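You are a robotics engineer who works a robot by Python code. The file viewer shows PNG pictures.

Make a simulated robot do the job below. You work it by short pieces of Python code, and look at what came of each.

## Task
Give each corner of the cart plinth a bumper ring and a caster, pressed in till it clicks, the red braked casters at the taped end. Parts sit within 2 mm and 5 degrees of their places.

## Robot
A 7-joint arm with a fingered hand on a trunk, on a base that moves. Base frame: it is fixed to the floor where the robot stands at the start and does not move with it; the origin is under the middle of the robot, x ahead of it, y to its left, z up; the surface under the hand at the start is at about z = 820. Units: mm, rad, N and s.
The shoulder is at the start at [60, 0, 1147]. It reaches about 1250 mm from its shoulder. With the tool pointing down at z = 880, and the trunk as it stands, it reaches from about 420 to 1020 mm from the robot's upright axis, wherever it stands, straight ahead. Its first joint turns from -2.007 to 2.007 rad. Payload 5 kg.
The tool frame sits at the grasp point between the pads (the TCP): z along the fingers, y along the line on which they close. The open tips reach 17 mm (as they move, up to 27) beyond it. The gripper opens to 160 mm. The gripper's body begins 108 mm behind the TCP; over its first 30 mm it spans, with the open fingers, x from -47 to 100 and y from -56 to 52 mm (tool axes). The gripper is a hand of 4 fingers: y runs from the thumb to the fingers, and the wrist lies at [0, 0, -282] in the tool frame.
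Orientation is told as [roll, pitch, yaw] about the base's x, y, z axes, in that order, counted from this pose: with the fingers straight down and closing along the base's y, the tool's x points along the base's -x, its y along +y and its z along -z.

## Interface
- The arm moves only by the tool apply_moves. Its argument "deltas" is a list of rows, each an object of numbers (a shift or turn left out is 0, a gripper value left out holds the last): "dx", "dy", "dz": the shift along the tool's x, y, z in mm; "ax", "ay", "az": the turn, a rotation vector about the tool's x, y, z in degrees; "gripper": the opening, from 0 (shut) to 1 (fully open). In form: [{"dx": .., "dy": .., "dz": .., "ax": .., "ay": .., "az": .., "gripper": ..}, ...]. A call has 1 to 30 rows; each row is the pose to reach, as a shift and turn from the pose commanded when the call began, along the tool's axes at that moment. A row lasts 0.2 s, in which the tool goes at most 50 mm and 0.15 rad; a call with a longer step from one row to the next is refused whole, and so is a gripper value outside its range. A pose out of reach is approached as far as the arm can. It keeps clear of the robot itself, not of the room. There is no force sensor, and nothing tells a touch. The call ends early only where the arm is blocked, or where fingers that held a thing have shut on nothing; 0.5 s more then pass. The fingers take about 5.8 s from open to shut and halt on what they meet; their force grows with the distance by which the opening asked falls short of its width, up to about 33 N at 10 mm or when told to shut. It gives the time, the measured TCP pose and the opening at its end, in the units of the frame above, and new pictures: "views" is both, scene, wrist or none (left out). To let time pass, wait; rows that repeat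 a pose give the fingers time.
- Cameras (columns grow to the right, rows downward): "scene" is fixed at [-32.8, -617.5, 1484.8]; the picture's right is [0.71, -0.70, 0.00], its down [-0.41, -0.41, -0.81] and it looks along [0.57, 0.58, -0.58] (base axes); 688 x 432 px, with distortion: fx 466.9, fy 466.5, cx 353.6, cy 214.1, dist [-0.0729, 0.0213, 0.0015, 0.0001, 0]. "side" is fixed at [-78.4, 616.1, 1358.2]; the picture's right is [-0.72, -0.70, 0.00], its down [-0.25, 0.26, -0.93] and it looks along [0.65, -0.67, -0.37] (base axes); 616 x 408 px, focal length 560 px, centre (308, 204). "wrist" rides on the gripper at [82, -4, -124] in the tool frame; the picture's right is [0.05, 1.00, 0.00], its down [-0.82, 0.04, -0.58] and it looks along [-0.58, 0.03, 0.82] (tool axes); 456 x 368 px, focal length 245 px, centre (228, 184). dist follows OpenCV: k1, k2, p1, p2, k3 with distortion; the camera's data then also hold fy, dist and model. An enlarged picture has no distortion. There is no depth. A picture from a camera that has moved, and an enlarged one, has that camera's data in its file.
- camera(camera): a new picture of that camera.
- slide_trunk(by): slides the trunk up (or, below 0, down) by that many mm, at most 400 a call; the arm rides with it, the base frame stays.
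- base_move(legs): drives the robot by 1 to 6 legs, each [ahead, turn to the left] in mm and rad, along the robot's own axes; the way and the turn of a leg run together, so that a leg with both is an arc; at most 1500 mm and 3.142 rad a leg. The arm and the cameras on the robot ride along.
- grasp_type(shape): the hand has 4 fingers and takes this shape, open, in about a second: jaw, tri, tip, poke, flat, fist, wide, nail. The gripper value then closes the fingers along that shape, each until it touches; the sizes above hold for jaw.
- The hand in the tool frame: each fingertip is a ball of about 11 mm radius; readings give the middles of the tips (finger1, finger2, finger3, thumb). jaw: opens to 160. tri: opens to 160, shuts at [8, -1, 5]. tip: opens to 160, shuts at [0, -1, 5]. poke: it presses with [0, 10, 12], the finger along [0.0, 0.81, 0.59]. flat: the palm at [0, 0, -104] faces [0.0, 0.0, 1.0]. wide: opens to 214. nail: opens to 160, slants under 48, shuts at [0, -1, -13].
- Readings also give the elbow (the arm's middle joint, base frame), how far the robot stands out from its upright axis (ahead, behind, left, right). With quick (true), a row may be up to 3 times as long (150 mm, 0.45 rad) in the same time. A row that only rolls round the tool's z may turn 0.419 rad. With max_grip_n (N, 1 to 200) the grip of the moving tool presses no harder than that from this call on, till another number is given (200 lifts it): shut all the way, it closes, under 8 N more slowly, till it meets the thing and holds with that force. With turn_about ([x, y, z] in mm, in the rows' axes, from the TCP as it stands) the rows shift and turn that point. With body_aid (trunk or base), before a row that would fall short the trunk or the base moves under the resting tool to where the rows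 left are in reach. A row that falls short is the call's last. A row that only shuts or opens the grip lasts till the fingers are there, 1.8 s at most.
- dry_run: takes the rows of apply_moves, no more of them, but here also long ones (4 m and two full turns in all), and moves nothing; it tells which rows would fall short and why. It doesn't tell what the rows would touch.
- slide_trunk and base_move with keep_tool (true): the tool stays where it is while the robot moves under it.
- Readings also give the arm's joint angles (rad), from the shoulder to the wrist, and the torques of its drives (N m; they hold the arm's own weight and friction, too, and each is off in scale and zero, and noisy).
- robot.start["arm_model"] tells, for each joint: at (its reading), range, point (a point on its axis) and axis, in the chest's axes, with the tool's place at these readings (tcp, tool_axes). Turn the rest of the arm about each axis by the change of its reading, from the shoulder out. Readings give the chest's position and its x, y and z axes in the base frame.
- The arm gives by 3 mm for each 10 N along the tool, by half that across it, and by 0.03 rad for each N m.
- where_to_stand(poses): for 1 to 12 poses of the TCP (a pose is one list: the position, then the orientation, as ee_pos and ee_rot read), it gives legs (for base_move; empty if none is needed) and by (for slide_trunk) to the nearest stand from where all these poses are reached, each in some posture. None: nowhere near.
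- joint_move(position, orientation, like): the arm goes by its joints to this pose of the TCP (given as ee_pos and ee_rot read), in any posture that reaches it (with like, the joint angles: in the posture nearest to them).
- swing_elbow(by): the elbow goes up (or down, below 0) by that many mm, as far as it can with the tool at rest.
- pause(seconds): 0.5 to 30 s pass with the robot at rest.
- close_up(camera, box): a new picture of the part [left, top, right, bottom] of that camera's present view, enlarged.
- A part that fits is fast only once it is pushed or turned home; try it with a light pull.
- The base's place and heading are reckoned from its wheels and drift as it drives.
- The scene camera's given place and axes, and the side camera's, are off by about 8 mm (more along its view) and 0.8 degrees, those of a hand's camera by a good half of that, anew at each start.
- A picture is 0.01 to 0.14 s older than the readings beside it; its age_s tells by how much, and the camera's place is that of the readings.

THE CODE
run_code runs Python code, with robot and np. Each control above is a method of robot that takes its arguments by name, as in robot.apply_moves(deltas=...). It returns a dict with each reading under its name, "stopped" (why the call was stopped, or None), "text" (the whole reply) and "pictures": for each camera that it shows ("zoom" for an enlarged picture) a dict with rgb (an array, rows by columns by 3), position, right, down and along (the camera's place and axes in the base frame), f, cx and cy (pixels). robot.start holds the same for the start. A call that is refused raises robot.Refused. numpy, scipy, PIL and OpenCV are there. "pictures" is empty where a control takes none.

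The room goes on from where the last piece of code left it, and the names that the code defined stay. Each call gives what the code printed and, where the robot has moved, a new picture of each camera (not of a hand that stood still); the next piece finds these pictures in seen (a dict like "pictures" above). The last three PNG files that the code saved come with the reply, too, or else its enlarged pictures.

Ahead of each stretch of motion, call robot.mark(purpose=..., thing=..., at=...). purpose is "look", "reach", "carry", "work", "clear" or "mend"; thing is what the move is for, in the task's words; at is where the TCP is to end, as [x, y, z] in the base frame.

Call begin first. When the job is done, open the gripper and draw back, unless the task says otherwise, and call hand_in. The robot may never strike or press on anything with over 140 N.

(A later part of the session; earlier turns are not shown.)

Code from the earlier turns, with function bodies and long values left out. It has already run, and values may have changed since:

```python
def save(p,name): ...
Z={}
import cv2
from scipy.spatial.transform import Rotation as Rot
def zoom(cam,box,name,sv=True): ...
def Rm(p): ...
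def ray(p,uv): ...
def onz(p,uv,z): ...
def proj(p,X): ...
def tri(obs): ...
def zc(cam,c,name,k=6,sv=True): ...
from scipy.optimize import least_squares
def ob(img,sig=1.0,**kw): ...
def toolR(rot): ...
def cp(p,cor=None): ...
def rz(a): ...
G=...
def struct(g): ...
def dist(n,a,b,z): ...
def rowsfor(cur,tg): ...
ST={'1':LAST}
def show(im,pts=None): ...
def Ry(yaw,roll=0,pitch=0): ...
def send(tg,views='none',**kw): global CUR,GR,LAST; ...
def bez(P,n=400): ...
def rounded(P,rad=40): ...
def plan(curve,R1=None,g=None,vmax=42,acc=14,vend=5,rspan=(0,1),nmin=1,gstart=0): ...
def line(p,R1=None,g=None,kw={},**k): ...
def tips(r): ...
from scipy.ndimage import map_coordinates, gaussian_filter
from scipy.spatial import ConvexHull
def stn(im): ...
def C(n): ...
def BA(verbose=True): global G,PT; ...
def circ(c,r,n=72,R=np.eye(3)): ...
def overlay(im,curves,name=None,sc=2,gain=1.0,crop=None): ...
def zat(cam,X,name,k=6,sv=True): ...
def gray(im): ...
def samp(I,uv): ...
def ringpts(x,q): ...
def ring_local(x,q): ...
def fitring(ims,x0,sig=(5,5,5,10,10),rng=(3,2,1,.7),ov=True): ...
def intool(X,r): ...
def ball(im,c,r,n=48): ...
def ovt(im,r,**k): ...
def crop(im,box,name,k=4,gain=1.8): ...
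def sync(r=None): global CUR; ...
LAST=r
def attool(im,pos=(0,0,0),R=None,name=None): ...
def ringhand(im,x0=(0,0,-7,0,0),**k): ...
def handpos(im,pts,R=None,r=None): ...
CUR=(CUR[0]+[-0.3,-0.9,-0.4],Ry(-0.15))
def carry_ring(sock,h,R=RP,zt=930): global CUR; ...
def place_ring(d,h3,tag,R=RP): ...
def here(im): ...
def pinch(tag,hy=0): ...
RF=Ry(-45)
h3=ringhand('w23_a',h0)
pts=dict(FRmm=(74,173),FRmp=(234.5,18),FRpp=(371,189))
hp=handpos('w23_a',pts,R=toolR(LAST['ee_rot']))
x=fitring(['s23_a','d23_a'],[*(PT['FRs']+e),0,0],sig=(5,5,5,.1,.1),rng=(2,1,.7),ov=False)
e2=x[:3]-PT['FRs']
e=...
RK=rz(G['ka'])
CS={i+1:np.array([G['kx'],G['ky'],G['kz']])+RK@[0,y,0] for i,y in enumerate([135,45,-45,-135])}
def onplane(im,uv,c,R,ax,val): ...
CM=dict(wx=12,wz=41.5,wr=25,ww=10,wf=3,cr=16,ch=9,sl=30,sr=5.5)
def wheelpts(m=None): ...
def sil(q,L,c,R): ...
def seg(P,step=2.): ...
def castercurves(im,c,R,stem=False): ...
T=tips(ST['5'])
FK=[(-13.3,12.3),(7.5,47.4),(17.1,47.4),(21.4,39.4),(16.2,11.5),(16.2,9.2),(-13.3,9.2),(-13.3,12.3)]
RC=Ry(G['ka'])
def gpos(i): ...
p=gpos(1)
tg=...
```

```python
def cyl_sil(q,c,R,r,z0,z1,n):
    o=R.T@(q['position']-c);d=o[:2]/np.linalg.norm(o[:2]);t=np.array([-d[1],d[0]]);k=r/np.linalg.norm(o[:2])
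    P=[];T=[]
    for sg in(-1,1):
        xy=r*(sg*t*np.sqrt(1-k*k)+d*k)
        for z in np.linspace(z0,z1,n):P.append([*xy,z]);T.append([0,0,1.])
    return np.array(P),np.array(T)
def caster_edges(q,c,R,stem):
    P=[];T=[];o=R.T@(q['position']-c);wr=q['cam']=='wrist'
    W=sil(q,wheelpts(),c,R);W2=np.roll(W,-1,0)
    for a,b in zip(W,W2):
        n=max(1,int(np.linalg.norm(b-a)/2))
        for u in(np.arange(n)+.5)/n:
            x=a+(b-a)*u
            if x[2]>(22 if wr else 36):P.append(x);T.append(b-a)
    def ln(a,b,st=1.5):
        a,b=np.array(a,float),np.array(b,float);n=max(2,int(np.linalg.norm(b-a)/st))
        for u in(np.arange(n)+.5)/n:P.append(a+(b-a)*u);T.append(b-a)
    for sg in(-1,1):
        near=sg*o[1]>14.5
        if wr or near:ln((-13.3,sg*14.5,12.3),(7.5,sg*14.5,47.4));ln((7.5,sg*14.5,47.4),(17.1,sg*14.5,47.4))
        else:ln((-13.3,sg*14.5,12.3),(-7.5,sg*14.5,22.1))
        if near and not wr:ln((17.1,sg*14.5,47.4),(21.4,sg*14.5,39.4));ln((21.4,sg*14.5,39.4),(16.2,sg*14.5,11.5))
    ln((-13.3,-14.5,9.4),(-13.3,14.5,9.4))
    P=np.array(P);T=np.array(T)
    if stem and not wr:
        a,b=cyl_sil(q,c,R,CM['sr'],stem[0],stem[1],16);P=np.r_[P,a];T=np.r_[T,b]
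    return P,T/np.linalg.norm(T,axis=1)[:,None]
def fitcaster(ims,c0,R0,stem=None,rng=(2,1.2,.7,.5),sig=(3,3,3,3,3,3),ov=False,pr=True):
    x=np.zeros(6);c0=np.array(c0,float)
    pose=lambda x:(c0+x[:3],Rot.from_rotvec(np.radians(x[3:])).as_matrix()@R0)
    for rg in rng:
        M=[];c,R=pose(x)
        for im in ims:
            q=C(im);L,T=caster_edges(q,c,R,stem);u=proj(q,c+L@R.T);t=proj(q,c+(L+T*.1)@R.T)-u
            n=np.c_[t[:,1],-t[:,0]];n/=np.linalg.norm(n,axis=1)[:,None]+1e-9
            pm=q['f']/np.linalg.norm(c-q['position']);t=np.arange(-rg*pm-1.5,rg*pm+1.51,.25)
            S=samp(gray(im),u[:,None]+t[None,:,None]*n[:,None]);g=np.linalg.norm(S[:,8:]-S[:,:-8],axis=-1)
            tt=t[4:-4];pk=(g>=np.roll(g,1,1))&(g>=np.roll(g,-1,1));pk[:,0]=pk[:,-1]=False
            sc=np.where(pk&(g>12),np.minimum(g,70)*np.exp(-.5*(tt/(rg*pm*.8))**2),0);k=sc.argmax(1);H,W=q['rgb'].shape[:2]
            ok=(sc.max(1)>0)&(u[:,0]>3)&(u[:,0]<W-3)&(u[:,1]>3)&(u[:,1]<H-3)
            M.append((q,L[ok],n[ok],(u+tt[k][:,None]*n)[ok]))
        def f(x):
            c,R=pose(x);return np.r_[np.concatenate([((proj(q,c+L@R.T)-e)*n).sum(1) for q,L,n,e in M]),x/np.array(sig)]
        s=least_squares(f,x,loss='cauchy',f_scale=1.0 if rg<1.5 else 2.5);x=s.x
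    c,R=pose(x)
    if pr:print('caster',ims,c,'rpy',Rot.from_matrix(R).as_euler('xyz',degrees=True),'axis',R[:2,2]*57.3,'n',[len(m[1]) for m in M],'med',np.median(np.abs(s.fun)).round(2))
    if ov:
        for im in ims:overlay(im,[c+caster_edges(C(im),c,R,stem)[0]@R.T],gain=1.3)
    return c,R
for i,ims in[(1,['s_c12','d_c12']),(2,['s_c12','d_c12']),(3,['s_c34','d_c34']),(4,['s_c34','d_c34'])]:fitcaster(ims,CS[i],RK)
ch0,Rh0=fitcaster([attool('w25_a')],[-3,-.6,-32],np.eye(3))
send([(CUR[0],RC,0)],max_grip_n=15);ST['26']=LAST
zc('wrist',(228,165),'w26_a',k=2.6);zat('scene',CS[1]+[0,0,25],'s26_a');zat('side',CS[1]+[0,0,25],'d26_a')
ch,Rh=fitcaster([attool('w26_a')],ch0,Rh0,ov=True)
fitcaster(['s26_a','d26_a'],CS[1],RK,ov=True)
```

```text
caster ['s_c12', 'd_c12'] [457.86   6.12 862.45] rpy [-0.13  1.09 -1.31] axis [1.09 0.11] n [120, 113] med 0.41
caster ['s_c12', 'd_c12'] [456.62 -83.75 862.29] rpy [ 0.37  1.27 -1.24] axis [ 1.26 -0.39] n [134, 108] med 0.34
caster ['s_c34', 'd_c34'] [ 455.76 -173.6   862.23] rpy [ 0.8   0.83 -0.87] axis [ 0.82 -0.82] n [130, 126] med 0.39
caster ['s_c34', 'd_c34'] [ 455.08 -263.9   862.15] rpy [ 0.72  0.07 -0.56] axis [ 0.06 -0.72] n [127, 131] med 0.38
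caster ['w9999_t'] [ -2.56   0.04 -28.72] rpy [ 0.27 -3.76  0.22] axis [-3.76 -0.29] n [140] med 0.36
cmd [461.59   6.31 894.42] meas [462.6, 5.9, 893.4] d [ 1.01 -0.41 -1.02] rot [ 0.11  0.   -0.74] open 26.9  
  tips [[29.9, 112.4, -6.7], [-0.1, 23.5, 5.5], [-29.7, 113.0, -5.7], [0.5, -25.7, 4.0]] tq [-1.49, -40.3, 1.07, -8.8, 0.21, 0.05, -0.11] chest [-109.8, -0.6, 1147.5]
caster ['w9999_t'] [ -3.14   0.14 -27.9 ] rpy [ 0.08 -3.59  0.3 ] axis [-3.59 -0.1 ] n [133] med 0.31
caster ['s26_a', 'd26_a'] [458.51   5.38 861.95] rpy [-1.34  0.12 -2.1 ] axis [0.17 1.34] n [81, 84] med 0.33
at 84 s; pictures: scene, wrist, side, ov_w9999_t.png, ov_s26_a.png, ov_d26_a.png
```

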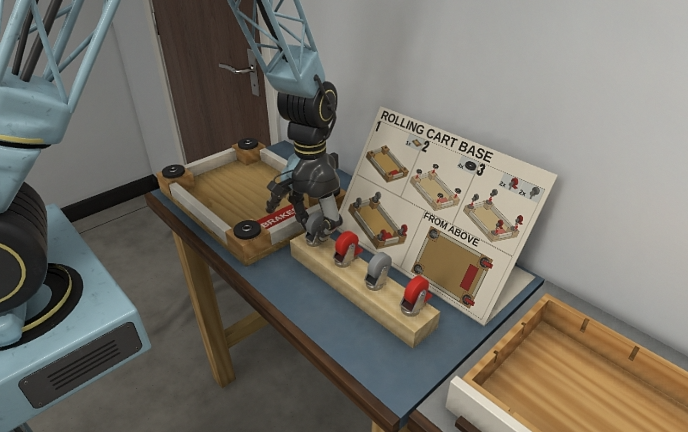

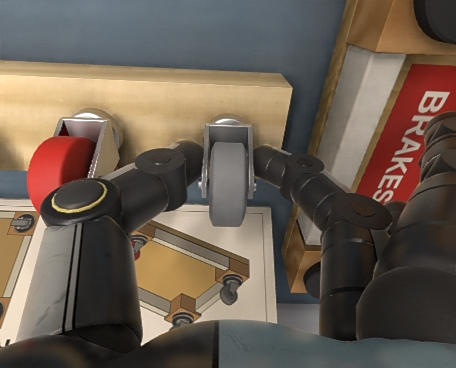

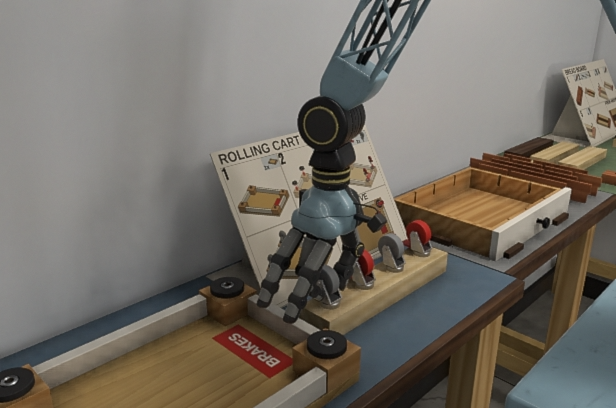

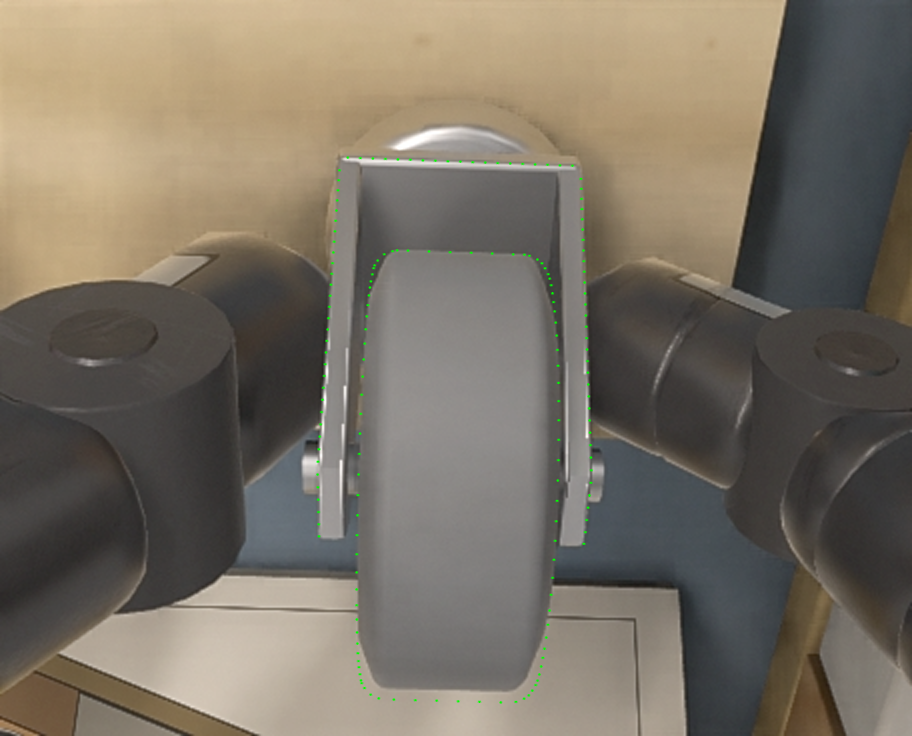

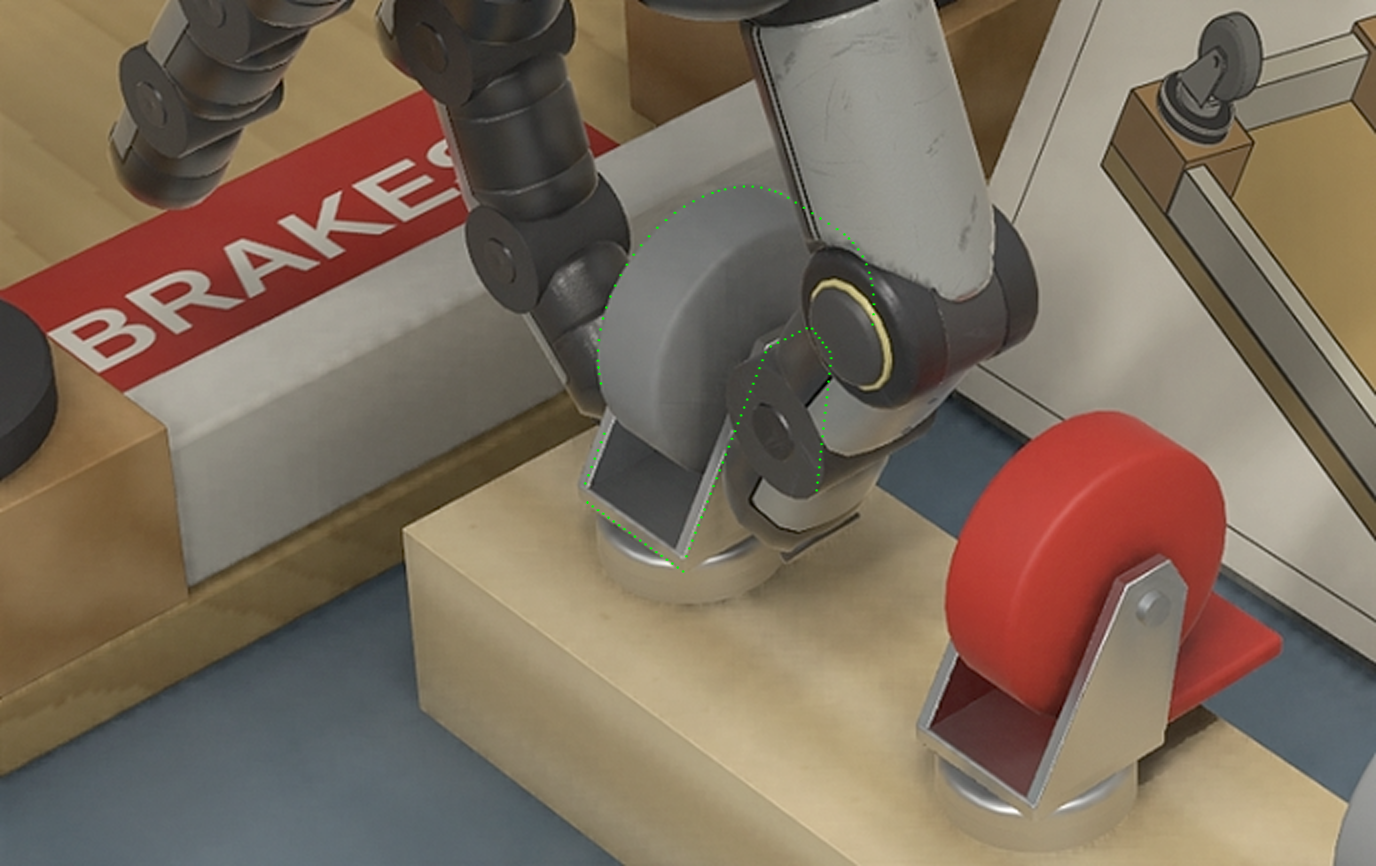

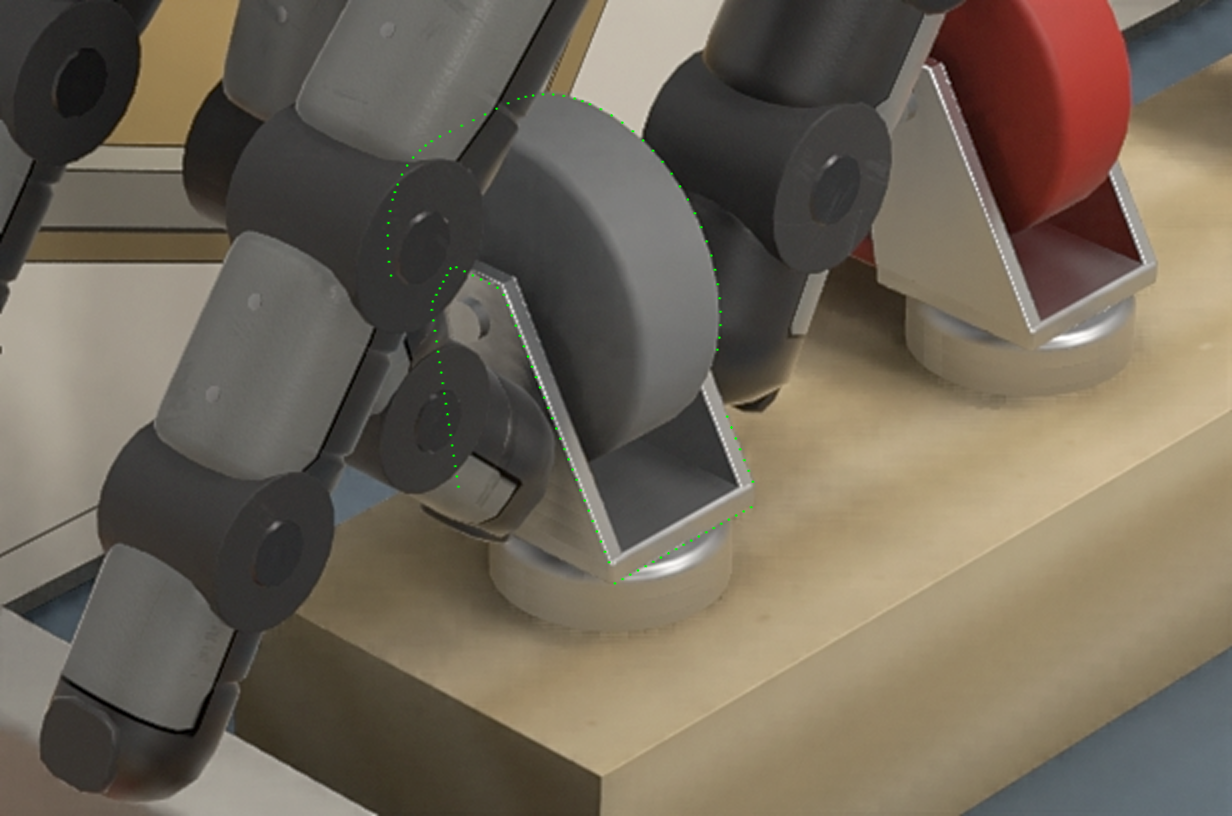

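```python
robot.mark(purpose='carry',thing='grey caster',at=[600.8,461.5,922])
line(CUR[0]+[0,0,60],vmax=16,acc=5,vend=10);ST['27']=LAST
c=CS[1]+[0,0,60]
zc('wrist',(228,165),'w27_a',k=2.6);zat('scene',c+[0,0,5],'s27_a');zat('side',c+[0,0,5],'d27_a',k=5)
ch,Rh=fitcaster([attool('w27_a')],ch0,Rh0)
c1,R1=fitcaster(['s27_a','d27_a'],c,RK)
```

```text
cmd [461.59   6.31 954.42] meas [462.4, 7.0, 955.5] d [0.81 0.69 1.08] rot [ 0.11  0.   -0.74] open 26.9  
  tips [[30.1, 94.7, 4.1], [-0.1, 23.5, 5.5], [-30.1, 94.8, 5.4], [0.5, -25.7, 4.0]] tq [-0.75, -37.01, 1.29, -11.11, 0.23, 0.18, -0.19] chest [-109.6, -0.7, 1147.5]
caster ['w9999_t'] [ -3.16   0.05 -27.97] rpy [-0.06 -3.48  0.38] axis [-3.48  0.03] n [139] med 0.36
caster ['s27_a', 'd27_a'] [458.36   4.88 923.25] rpy [-2.3  -0.23 -3.  ] axis [-0.1   2.31] n [79, 89] med 0.38
at 85 s; pictures: scene, wrist, side, w27_a.png, s27_a.png, d27_a.png
```

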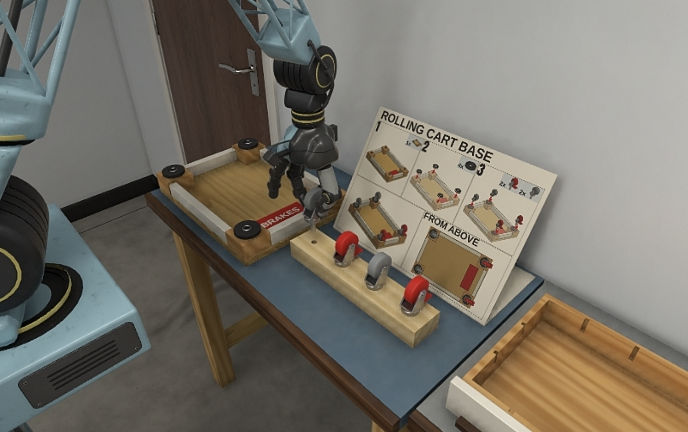

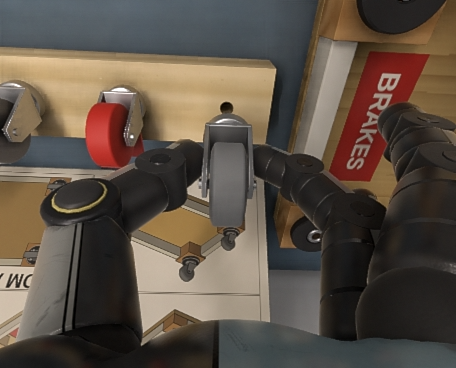

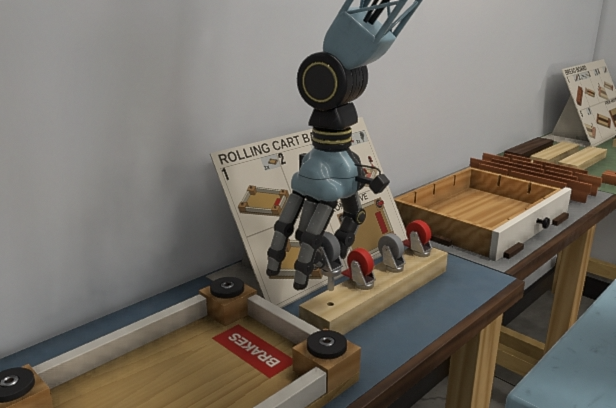

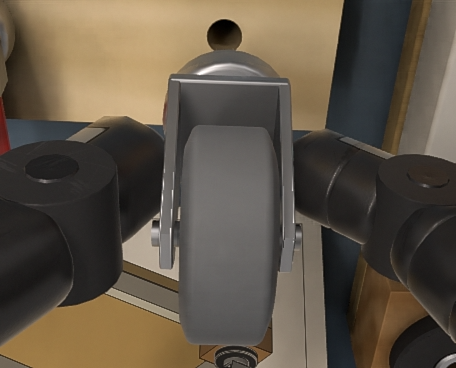

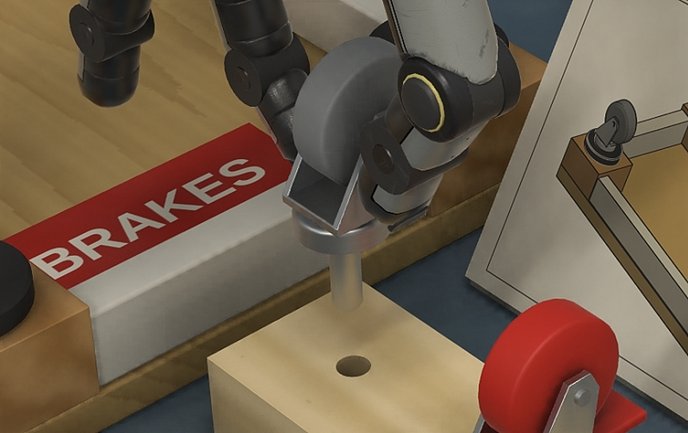

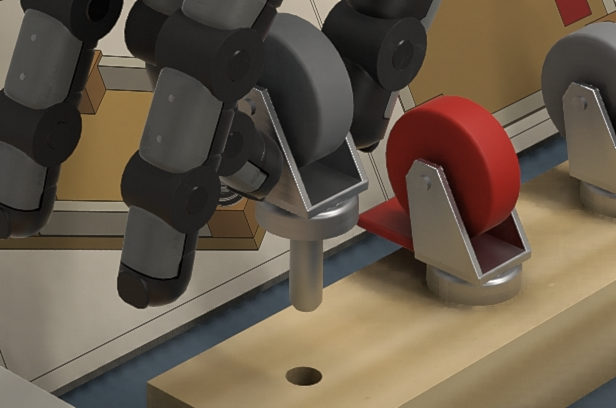

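```python
def fitstem(ims,c0,R0,zr=(-32,-14),rng=(2.5,1.2,.6),sig=(3,3,.6,.6),pr=True):
    # x: shift of the stem at mid height, tilt
    zm=np.mean(zr);m0=np.array(c0)+R0[:,2]*zm;x=np.zeros(5)
    def pose(x):
        R=Rot.from_rotvec(np.radians([x[2],x[3],0])).as_matrix()@R0;return m0+[x[0],x[1],0]-R[:,2]*zm,R
    for rg in rng:
        M=[];c,R=pose(x)
        for im in ims:
            q=C(im);L,T=cyl_sil(q,c,R,CM['sr'],zr[0],zr[1],30);u=proj(q,c+L@R.T);t=proj(q,c+(L+T)@R.T)-u
            n=np.c_[t[:,1],-t[:,0]];n/=np.linalg.norm(n,axis=1)[:,None];pm=q['f']/np.linalg.norm(c-q['position']);t=np.arange(-rg*pm-1,rg*pm+1.01,.25)
            S=samp(gray(im),u[:,None]+t[None,:,None]*n[:,None]);g=np.linalg.norm(S[:,8:]-S[:,:-8],axis=-1);tt=t[4:-4]
            g=np.concatenate([gaussian_filter(a,(2,0)) for a in(g[:30],g[30:])]);k=g.argmax(1);ok=(g.max(1)>5)&(k>0)&(k<len(tt)-1)
            M.append((q,L[ok],n[ok],(u+tt[k][:,None]*n)[ok]))
        def f(x):
            c,R=pose(x);sc=[1+x[4]/CM['sr']]*2+[1]
            return np.r_[np.concatenate([((proj(q,c+(L*sc)@R.T)-e)*n).sum(1) for q,L,n,e in M]),x[:4]/np.array(sig),x[4]/.2]
        s=least_squares(f,x,loss='cauchy',f_scale=1.5);x=s.x
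    c,R=pose(x)
    if pr:print('stem',ims,'mid',c+R[:,2]*zm,'axis',R[:2,2]*57.3,'dr',x[4].round(2),'n',[len(m[1]) for m in M],'med',np.median(np.abs(s.fun)).round(2))
    return c,R
cs,Rs=fitstem(['s27_a','d27_a'],CS[1]+[0,0,61],RK)
print('tip',tri([(C('s27_a'),(347.5,301)),(C('d27_a'),(306.5,304))]))
print('rack hole',tri([(C('s27_a'),(353.5,366)),(C('d27_a'),(304,376))]),CS[1])
print('wrist hole',onz(C(here('w27_a')),(224.5,35),G['kz']))
crop('d27_a',(230,180,390,400),'c1',4,1.3);crop('s27_a',(270,190,420,400),'c2',4,1.3)
```

```text
stem ['s27_a', 'd27_a'] mid [458.03   6.42 900.42] axis [-0.19 -0.21] dr 0.05 n [60, 60] med 0.13
tip (array([457.88,   6.48, 890.88]), [np.float64(0.335066003294273), np.float64(0.33506600329453123)])
rack hole (array([458.56,   5.85, 862.28]), [np.float64(0.07677982587773184), np.float64(0.07677982587772471)]) [458.58   5.75 862.42]
wrist hole [459.25   6.36 862.42]
at 85 s; pictures: c1.png, c2.png
```

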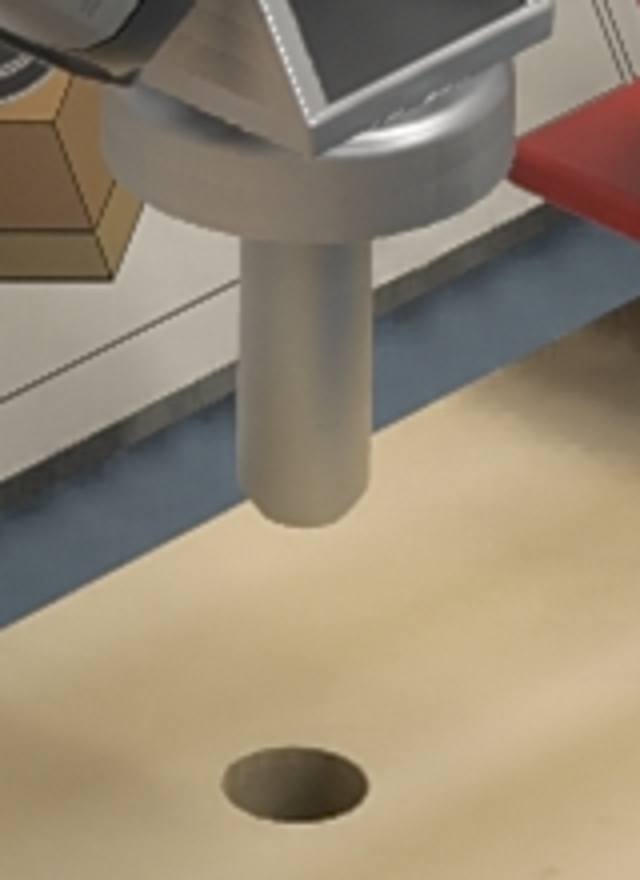

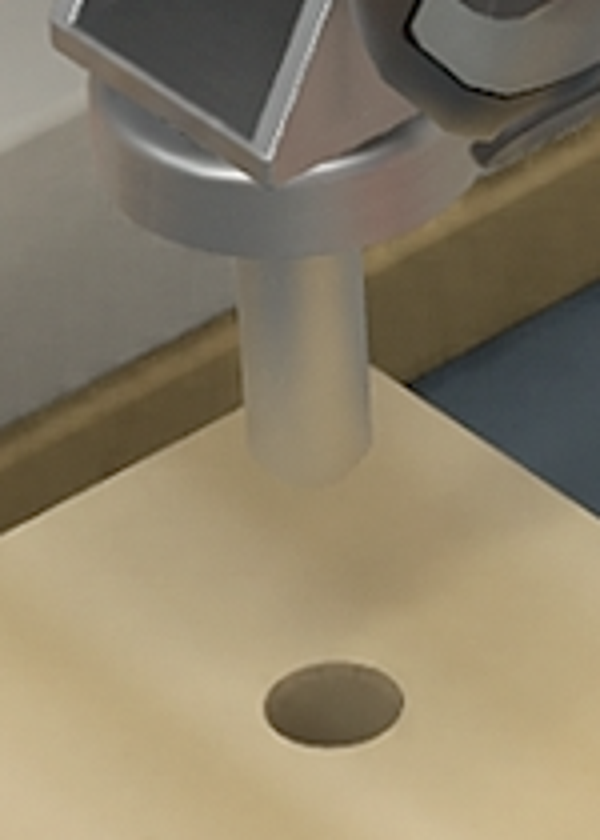

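```python
CM['sl']=33
RI=Ry(-90+G['pa']);RS=rz(-90+G['pa'])
def over(sock,off=(-3.8,-0.2),z=959):
    p=PT[sock]-RS@[off[0],off[1],0];p[2]=z;return p
p=over('FLs')
robot.mark(purpose='carry',thing='grey caster',at=p.tolist())
tg=plan(rounded([CUR[0],CUR[0]+[0,0,24],[p[0],p[1],982],p],rad=[22,22]),RI,vmax=38,acc=10,vend=3,rspan=(0.1,0.93))
print(len(tg),robot.dry_run(deltas=rowsfor(CUR,tg))['text'])
send(tg);ST['28']=LAST
s=PT['FLs']
zc('wrist',(228,135),'w28_a',k=1.9);zat('scene',s+[0,0,25],'s28_a');zat('side',s+[0,0,25],'d28_a',k=5)
zc('wrist',(228,165),'w28_b',k=2.6,sv=False)
ch,Rh=fitcaster([attool('w28_b')],ch0,Rh0)
cs,Rs=fitstem(['s28_a','d28_a'],s+[0,0,37.5],RS,zr=(-29,-13));print('tip - socket',cs-33*Rs[:,2]-s)
```

```text
17 every row is in reach
fingertips at the last pose, as now bent (base frame): [[696.0, 490.0, 956.0], [624.0, 461.0, 954.0], [695.0, 430.0, 955.0], [576.0, 461.0, 956.0]]
cmd [600.92 460.76 959.  ] meas [601.0, 461.5, 960.1] d [0.08 0.74 1.1 ] rot [  0.11   0.17 -90.53] open 26.9  
  tips [[30.1, 94.7, 4.1], [-0.1, 23.5, 5.5], [-30.1, 94.8, 5.4], [0.5, -25.7, 4.0]] tq [-0.91, -62.18, 0.0, -13.54, 0.23, -0.06, 0.06] chest [-109.8, -0.4, 1147.5]
caster ['w9999_t'] [ -3.44   0.1  -28.35] rpy [-0.01 -2.88  0.12] axis [-2.88 -0.  ] n [131] med 0.36
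stem ['s28_a', 'd28_a'] mid [600.52 465.05 906.57] axis [ 0.35 -0.38] dr 0.08 n [60, 57] med 0.12
tip - socket [-0.32  0.57  4.5 ]
at 89 s; pictures: scene, wrist, side, w28_a.png, s28_a.png, d28_a.png
```

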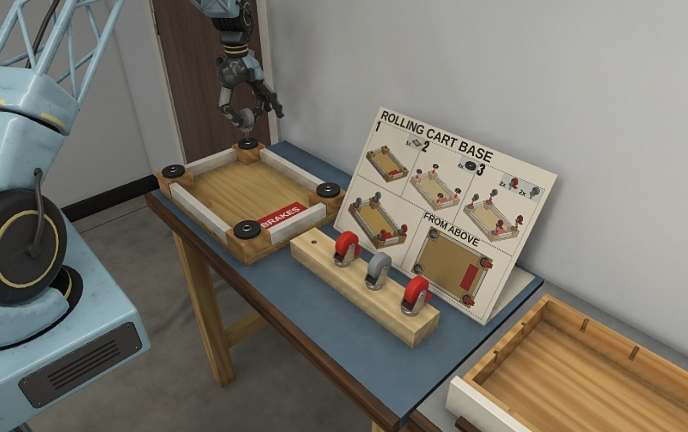

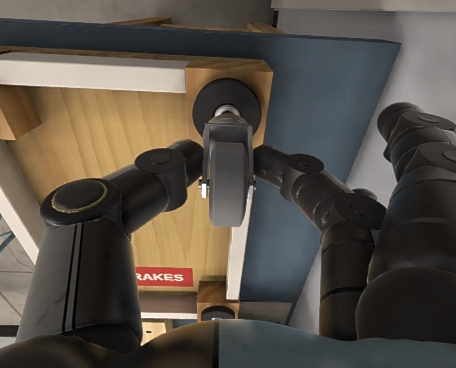

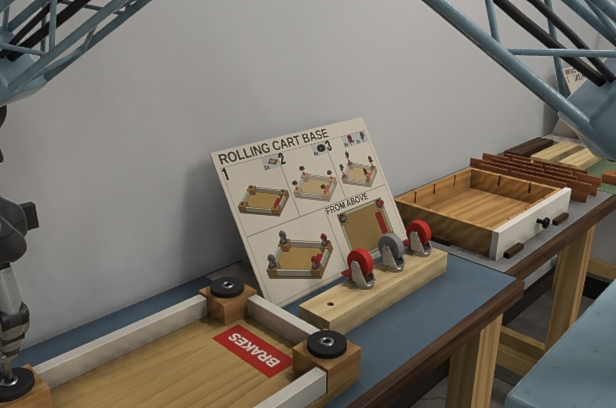

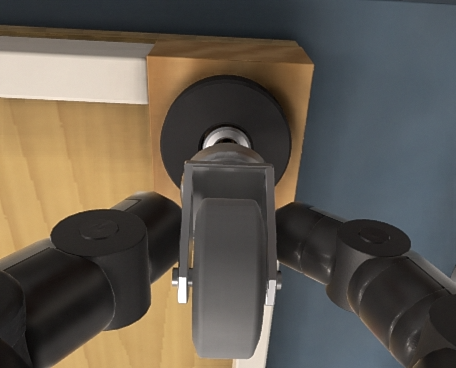

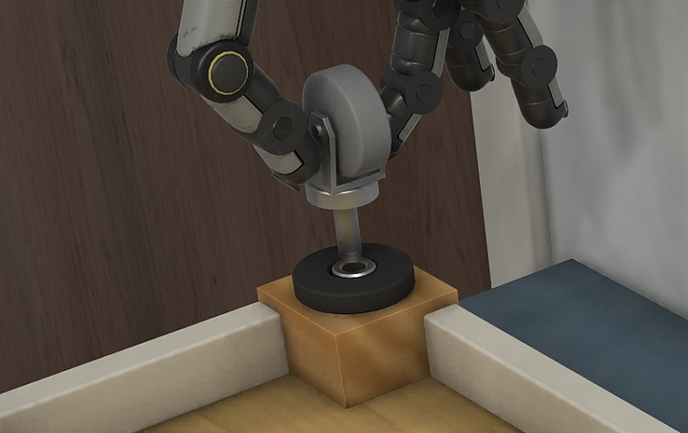

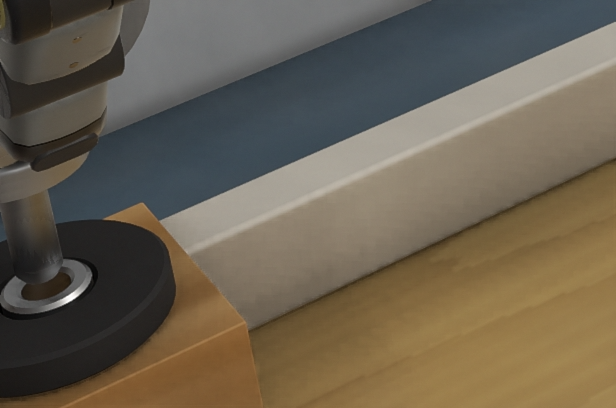

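```python
def jac(r):
    m=robot.start['arm_model'];P=np.array(m['point'],float);A=np.array(m['axis'],float);t=np.array(m['tcp'],float)
    for i in range(7):
        R=Rot.from_rotvec(A[i]*(r['joint angles'][i]-m['at'][i])).as_matrix()
        P[i+1:]=P[i]+(P[i+1:]-P[i])@R.T;A[i+1:]=A[i+1:]@R.T;t=P[i]+R@(t-P[i])
    return np.cross(A,t-P)/1000
def force(r,r0):
    J=jac(r);w=1/np.array([.7,1.2,.8,.6,.15,.15,.1]);d=np.array(r0['joint torques'])-r['joint torques']
    return np.linalg.lstsq(J*w[:,None],d*w,rcond=None)[0]
p=CUR[0]+[0.3,-0.5,0]
robot.mark(purpose='work',thing='grey caster',at=[p[0],p[1],921.5])
def down(zs,**kw):return send([([p[0],p[1],z],CUR[1],None) for z in zs],**kw)
r0=down([956.5,953.5,950,946])
if r0['ee_pos'][2]-946<2.5:
    r=down([940,934,929,925,921.5]);print('F',force(r,r0))
def look(tag,s,sv=True):
    zc('wrist',(228,165),'w%s_a'%tag,k=2.6,sv=sv);zat('scene',s+[0,0,25],'s%s_a'%tag,sv=sv);zat('side',s+[0,0,25],'d%s_a'%tag,k=5,sv=sv)
    return fitcaster([attool('w%s_a'%tag)],ch,Rh)
look('29',s);fitcaster(['s29_a'],s+[0,0,2],RS,sig=(.05,.05,5,.1,.1,3))
```

```text
cmd [601.22 460.26 946.  ] meas [602.0, 460.8, 947.0] d [0.78 0.54 1.  ] rot [  0.11   0.17 -90.53] open 26.9  
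  tips [[30.1, 94.7, 4.1], [-0.1, 23.5, 5.5], [-30.1, 94.8, 5.4], [0.5, -25.7, 4.0]] tq [-1.06, -63.64, -0.6, -15.07, 0.1, -0.15, -0.08] chest [-109.8, -0.3, 1147.5]
cmd [601.22 460.26 921.5 ] meas [601.2, 460.8, 922.4] d [-0.02  0.54  0.9 ] rot [  0.11   0.17 -90.53] open 26.9  
  tips [[30.1, 94.7, 4.1], [-0.1, 23.5, 5.5], [-30.1, 94.8, 5.4], [0.5, -25.7, 4.0]] tq [-2.11, -60.35, -0.18, -12.74, 0.11, -0.17, -0.01] chest [-109.8, -0.4, 1147.5]
F [ 0.35 -0.43  4.96]
caster ['w9999_t'] [ -2.4    0.31 -28.93] rpy [ 0.29 -5.58 -0.01] axis [-5.57 -0.29] n [126] med 0.4
caster ['s29_a'] [600.77 464.56 891.64] rpy [ -0.05   0.01 -92.28] axis [ 0.05 -0.02] n [94] med 0.25
at 92 s; pictures: scene, wrist, side, w29_a.png, s29_a.png, d29_a.png
```

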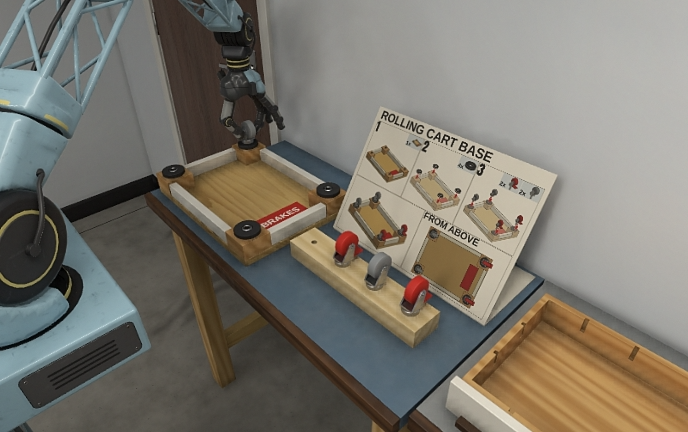

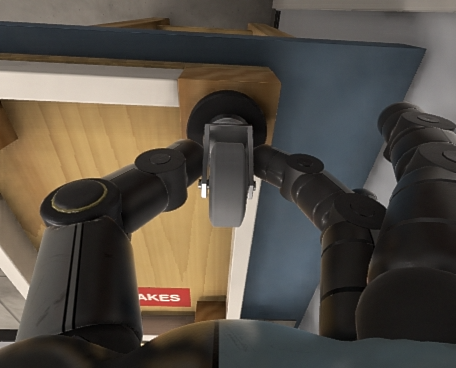

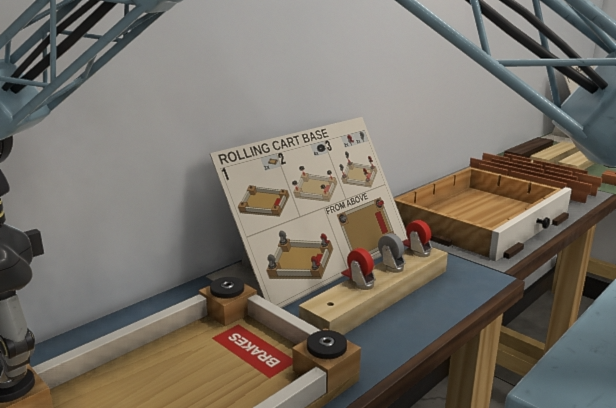

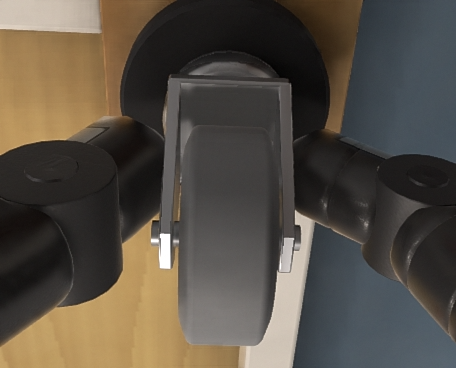

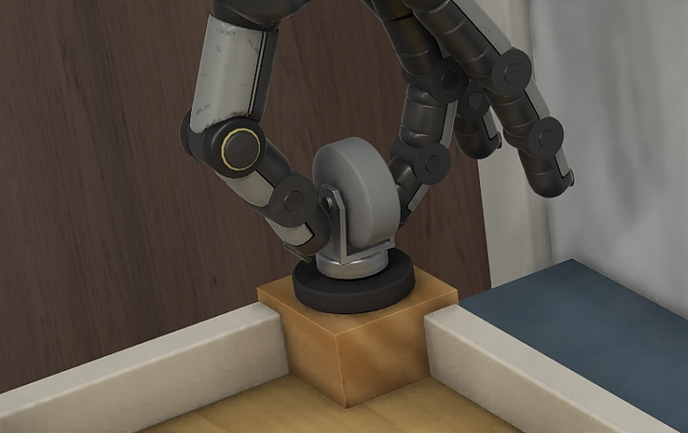

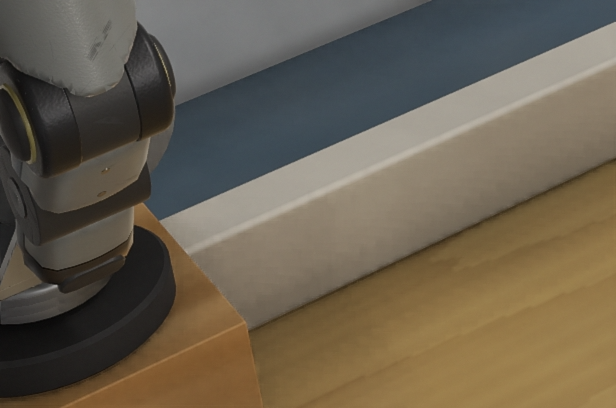

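```python
r=down([921,920,918.5,917,915,913,911.5],max_grip_n=200);print('F',force(r,r0))
look('30',s);fitcaster(['s30_a'],s+[0,0,1],RS,sig=(.05,.05,5,.1,.1,3))
```

```text
cmd [601.22 460.26 911.5 ] meas [599.5, 460.9, 920.4] d [-1.72  0.64  8.9 ] rot [  0.34   0.29 -90.47] open 27.0  
  tips [[30.1, 95.3, 5.4], [0.6, 23.4, 5.5], [-30.3, 95.2, 4.0], [-0.5, -22.6, 3.0]] tq [-1.88, -42.83, -0.86, -8.98, 0.24, -0.48, -0.06] chest [-111.9, -1.0, 1147.5]
F [-1.18 -1.62 22.33]
caster ['w9999_t'] [ -2.24   0.87 -27.82] rpy [ 0.36 -5.96 -0.  ] axis [-5.95 -0.35] n [128] med 0.34
caster ['s30_a'] [600.77 464.56 890.24] rpy [ -0.01   0.01 -91.98] axis [ 0.01 -0.01] n [88] med 0.21
at 93 s; pictures: scene, wrist, side, w30_a.png, s30_a.png, d30_a.png
```

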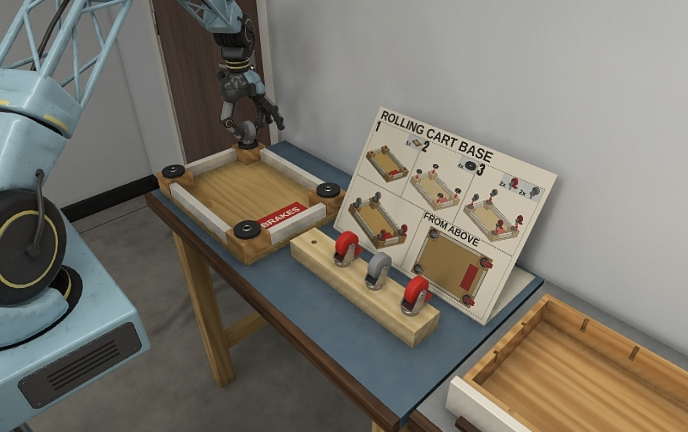

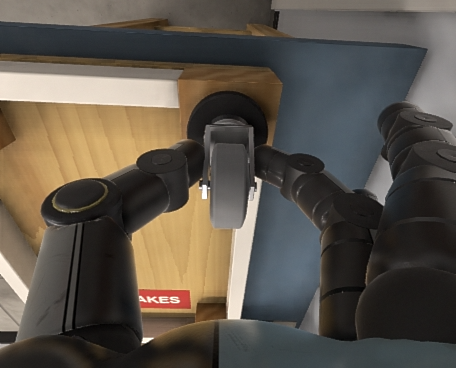

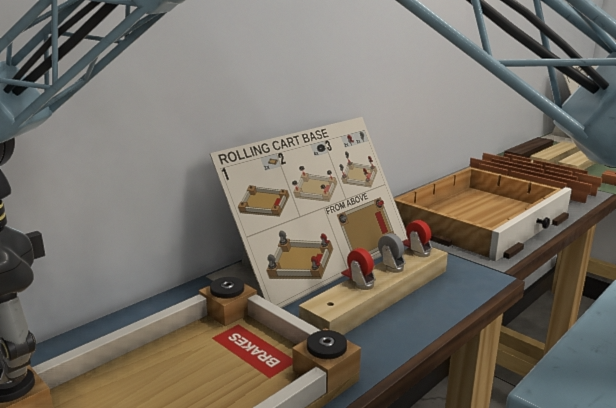

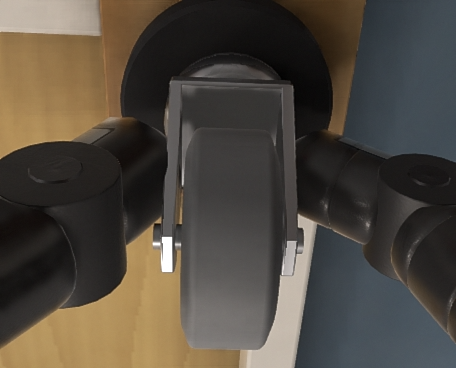

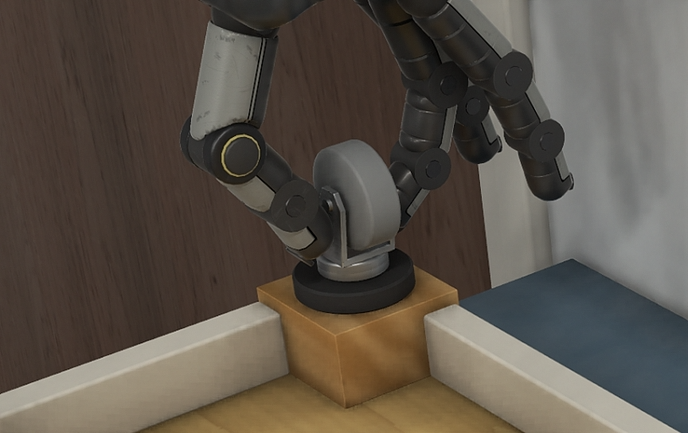

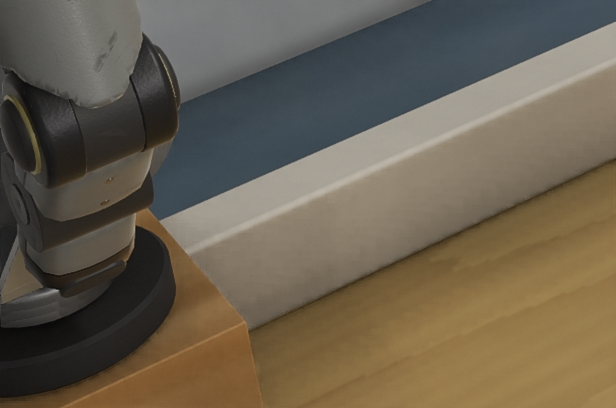

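```python
r=down([915,919,921.5,923]);print('F',force(r,r0))
look('31',s);fitcaster(['s31_a'],s+[0,0,1],RS,sig=(.05,.05,5,.1,.1,3))
def shift(a,b,box):
    A=cv2.cvtColor(Z[a]['rgb'].astype(np.uint8),cv2.COLOR_RGB2GRAY).astype(np.float32);B=cv2.cvtColor(Z[b]['rgb'].astype(np.uint8),cv2.COLOR_RGB2GRAY).astype(np.float32)
    l,t,r_,b_=[int(v) for v in box];l=max(l,0);t=max(t,0);W=np.array([[1,0,l],[0,1,t]],np.float32)
    try:cc,W=cv2.findTransformECC(A[t:b_,l:r_].copy(),B,W,cv2.MOTION_TRANSLATION,(3,100,1e-5),None,3)
    except cv2.error:return None
    return (W[:,2]-[l,t]).round(2),round(cc,3)
print('wheel',shift('s30_a','s31_a',(325,130,392,215)),'29->30',shift('s29_a','s30_a',(325,130,392,215)),'block',shift('s30_a','s31_a',(250,295,470,410)),'block vs before',shift('s28_a','s31_a',(250,295,470,410)),shift('d28_a','d31_a',(140,195,300,400)))
```

```text
cmd [601.22 460.26 923.  ] meas [600.9, 460.4, 919.8] d [-0.32  0.14 -3.2 ] rot [  0.34   0.17 -90.53] open 27.0  
  tips [[30.1, 95.3, 5.4], [-0.2, 21.6, 4.4], [-30.3, 95.2, 4.0], [0.2, -23.6, 3.0]] tq [-2.52, -68.04, 0.25, -15.24, 0.34, 0.03, -0.11] chest [-110.0, 0.3, 1147.1]
F [ 1.54 -0.52 -3.79]
caster ['w9999_t'] [ -2.33   1.02 -28.46] rpy [ 0.53 -5.72  0.04] axis [-5.71 -0.54] n [128] med 0.4
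caster ['s31_a'] [600.76 464.57 890.28] rpy [ -0.01   0.01 -92.06] axis [ 0.01 -0.01] n [91] med 0.25
wheel (array([-0.06, -0.04]), 0.999) 29->30 (array([0.34, 2.65]), 0.998) block (array([-0.01,  0.  ]), 0.997) block vs before (array([-0.04,  0.2 ]), 0.995) (array([0.19, 0.06]), 0.995)
at 94 s; pictures: scene, wrist, side, w31_a.png, s31_a.png, d31_a.png
```

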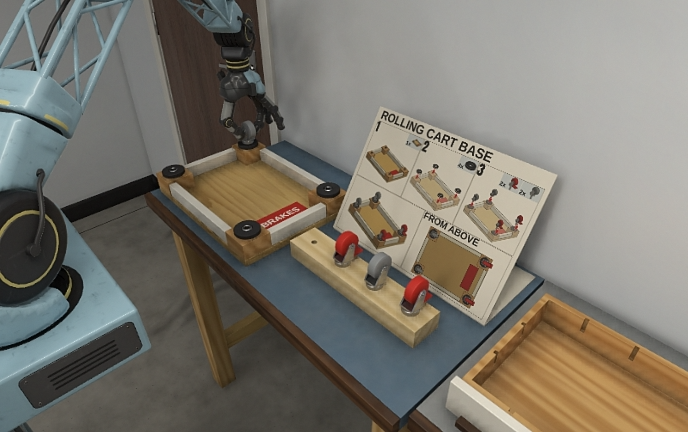

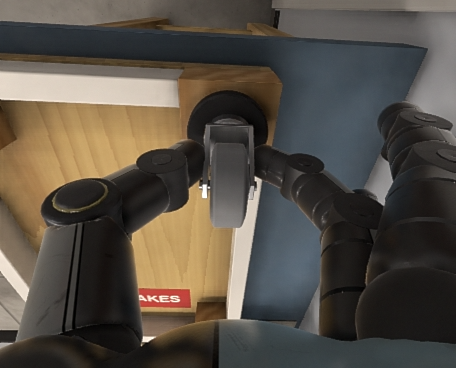

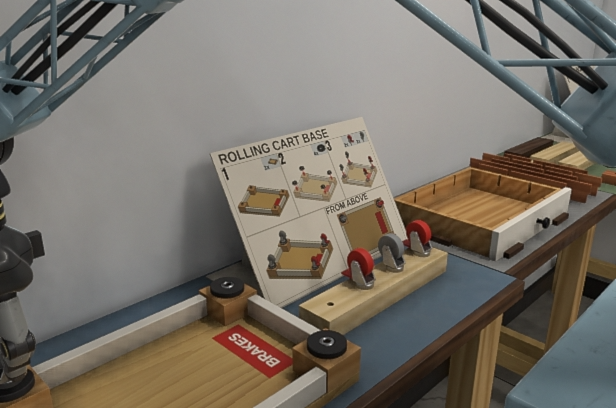

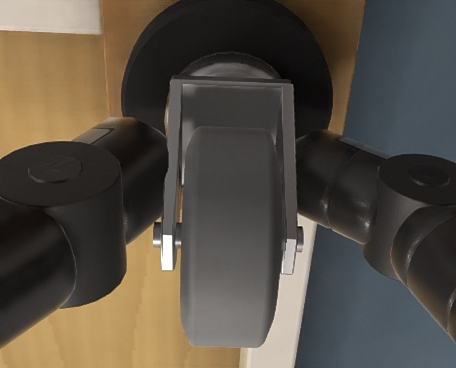

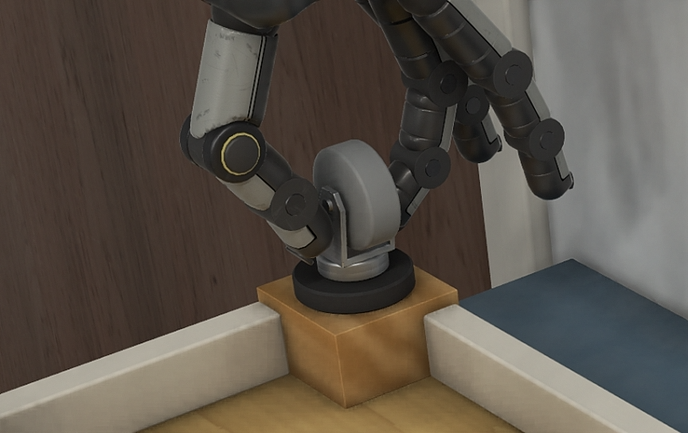

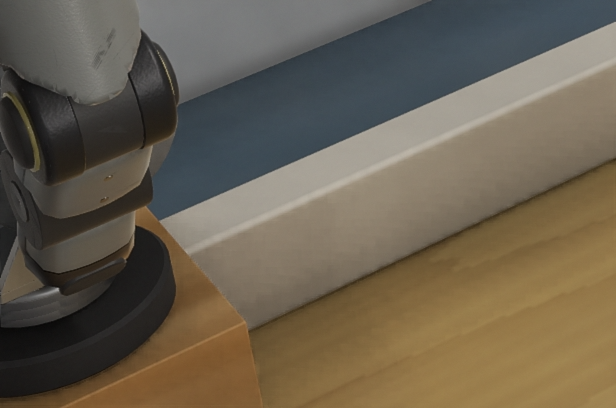

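```python
def release_and_reach(i,thing,prev,mid=None):
    robot.mark(purpose='clear',thing=prev,at=[CUR[0][0],CUR[0][1],990])
    send([(CUR[0],CUR[1],47/160)])
    p=gpos(i)+[-0.6,0,0]
    robot.mark(purpose='reach',thing=thing,at=p.tolist())
    tg=plan(rounded([CUR[0],[CUR[0][0],CUR[0][1],1003]]+(mid or [])+[[p[0],p[1],985],p],rad=[26]+[40]*len(mid or [])+[38]),RC,vmax=40,acc=11,vend=3,rspan=RSP)
    print(len(tg),robot.dry_run(deltas=rowsfor(CUR,tg))['text'].split('\n')[0])
    send(tg)
RSP=(0.15,0.8)
release_and_reach(2,'red braked caster','grey caster');ST['32']=LAST
zc('wrist',(228,165),'w32_a',k=2.6);zat('scene',s+[0,0,25],'s32_a');zat('side',s+[0,0,25],'d32_a',k=5)
ch0,Rh0=fitcaster([attool('w32_a')],[-3,-.3,-31],np.eye(3),sig=(3,3,3,.05,.02,3))
fitcaster(['s32_a','d32_a'],s,RS)
```

```text
cmd [601.22 460.26 923.  ] meas [602.2, 460.8, 923.8] d [0.98 0.54 0.8 ] rot [  0.     0.23 -90.58] open 47.3  
  tips [[30.7, 124.5, -14.3], [0.3, 34.5, 6.7], [-29.9, 124.2, -15.6], [0.8, -35.9, 3.8]] tq [-0.93, -61.29, -0.74, -13.3, 0.09, 0.07, 0.01] chest [-110.3, 0.1, 1147.3]
22 every row is in reach
cmd [459.74 -83.68 894.42] meas [459.9, -84.3, 892.9] d [ 0.16 -0.62 -1.52] rot [ 0.11  0.34 -0.86] open 47.9  
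  tips [[30.0, 125.0, -15.0], [0.3, 34.5, 6.7], [-29.9, 125.1, -15.1], [0.8, -35.9, 3.8]] tq [-1.4, -41.03, 0.6, -8.3, 0.15, -0.02, -0.16] chest [-109.4, -0.5, 1146.6]
caster ['w9999_t'] [ -4.77  -0.76 -28.44] rpy [ 0.04 -0.    0.22] axis [-0.   -0.04] n [134] med 0.45
caster ['s32_a', 'd32_a'] [600.21 464.94 890.6 ] rpy [ -0.9    0.58 -91.99] axis [ 0.88 -0.61] n [108, 79] med 0.32
at 101 s; pictures: scene, wrist, side, w32_a.png, s32_a.png, d32_a.png
```

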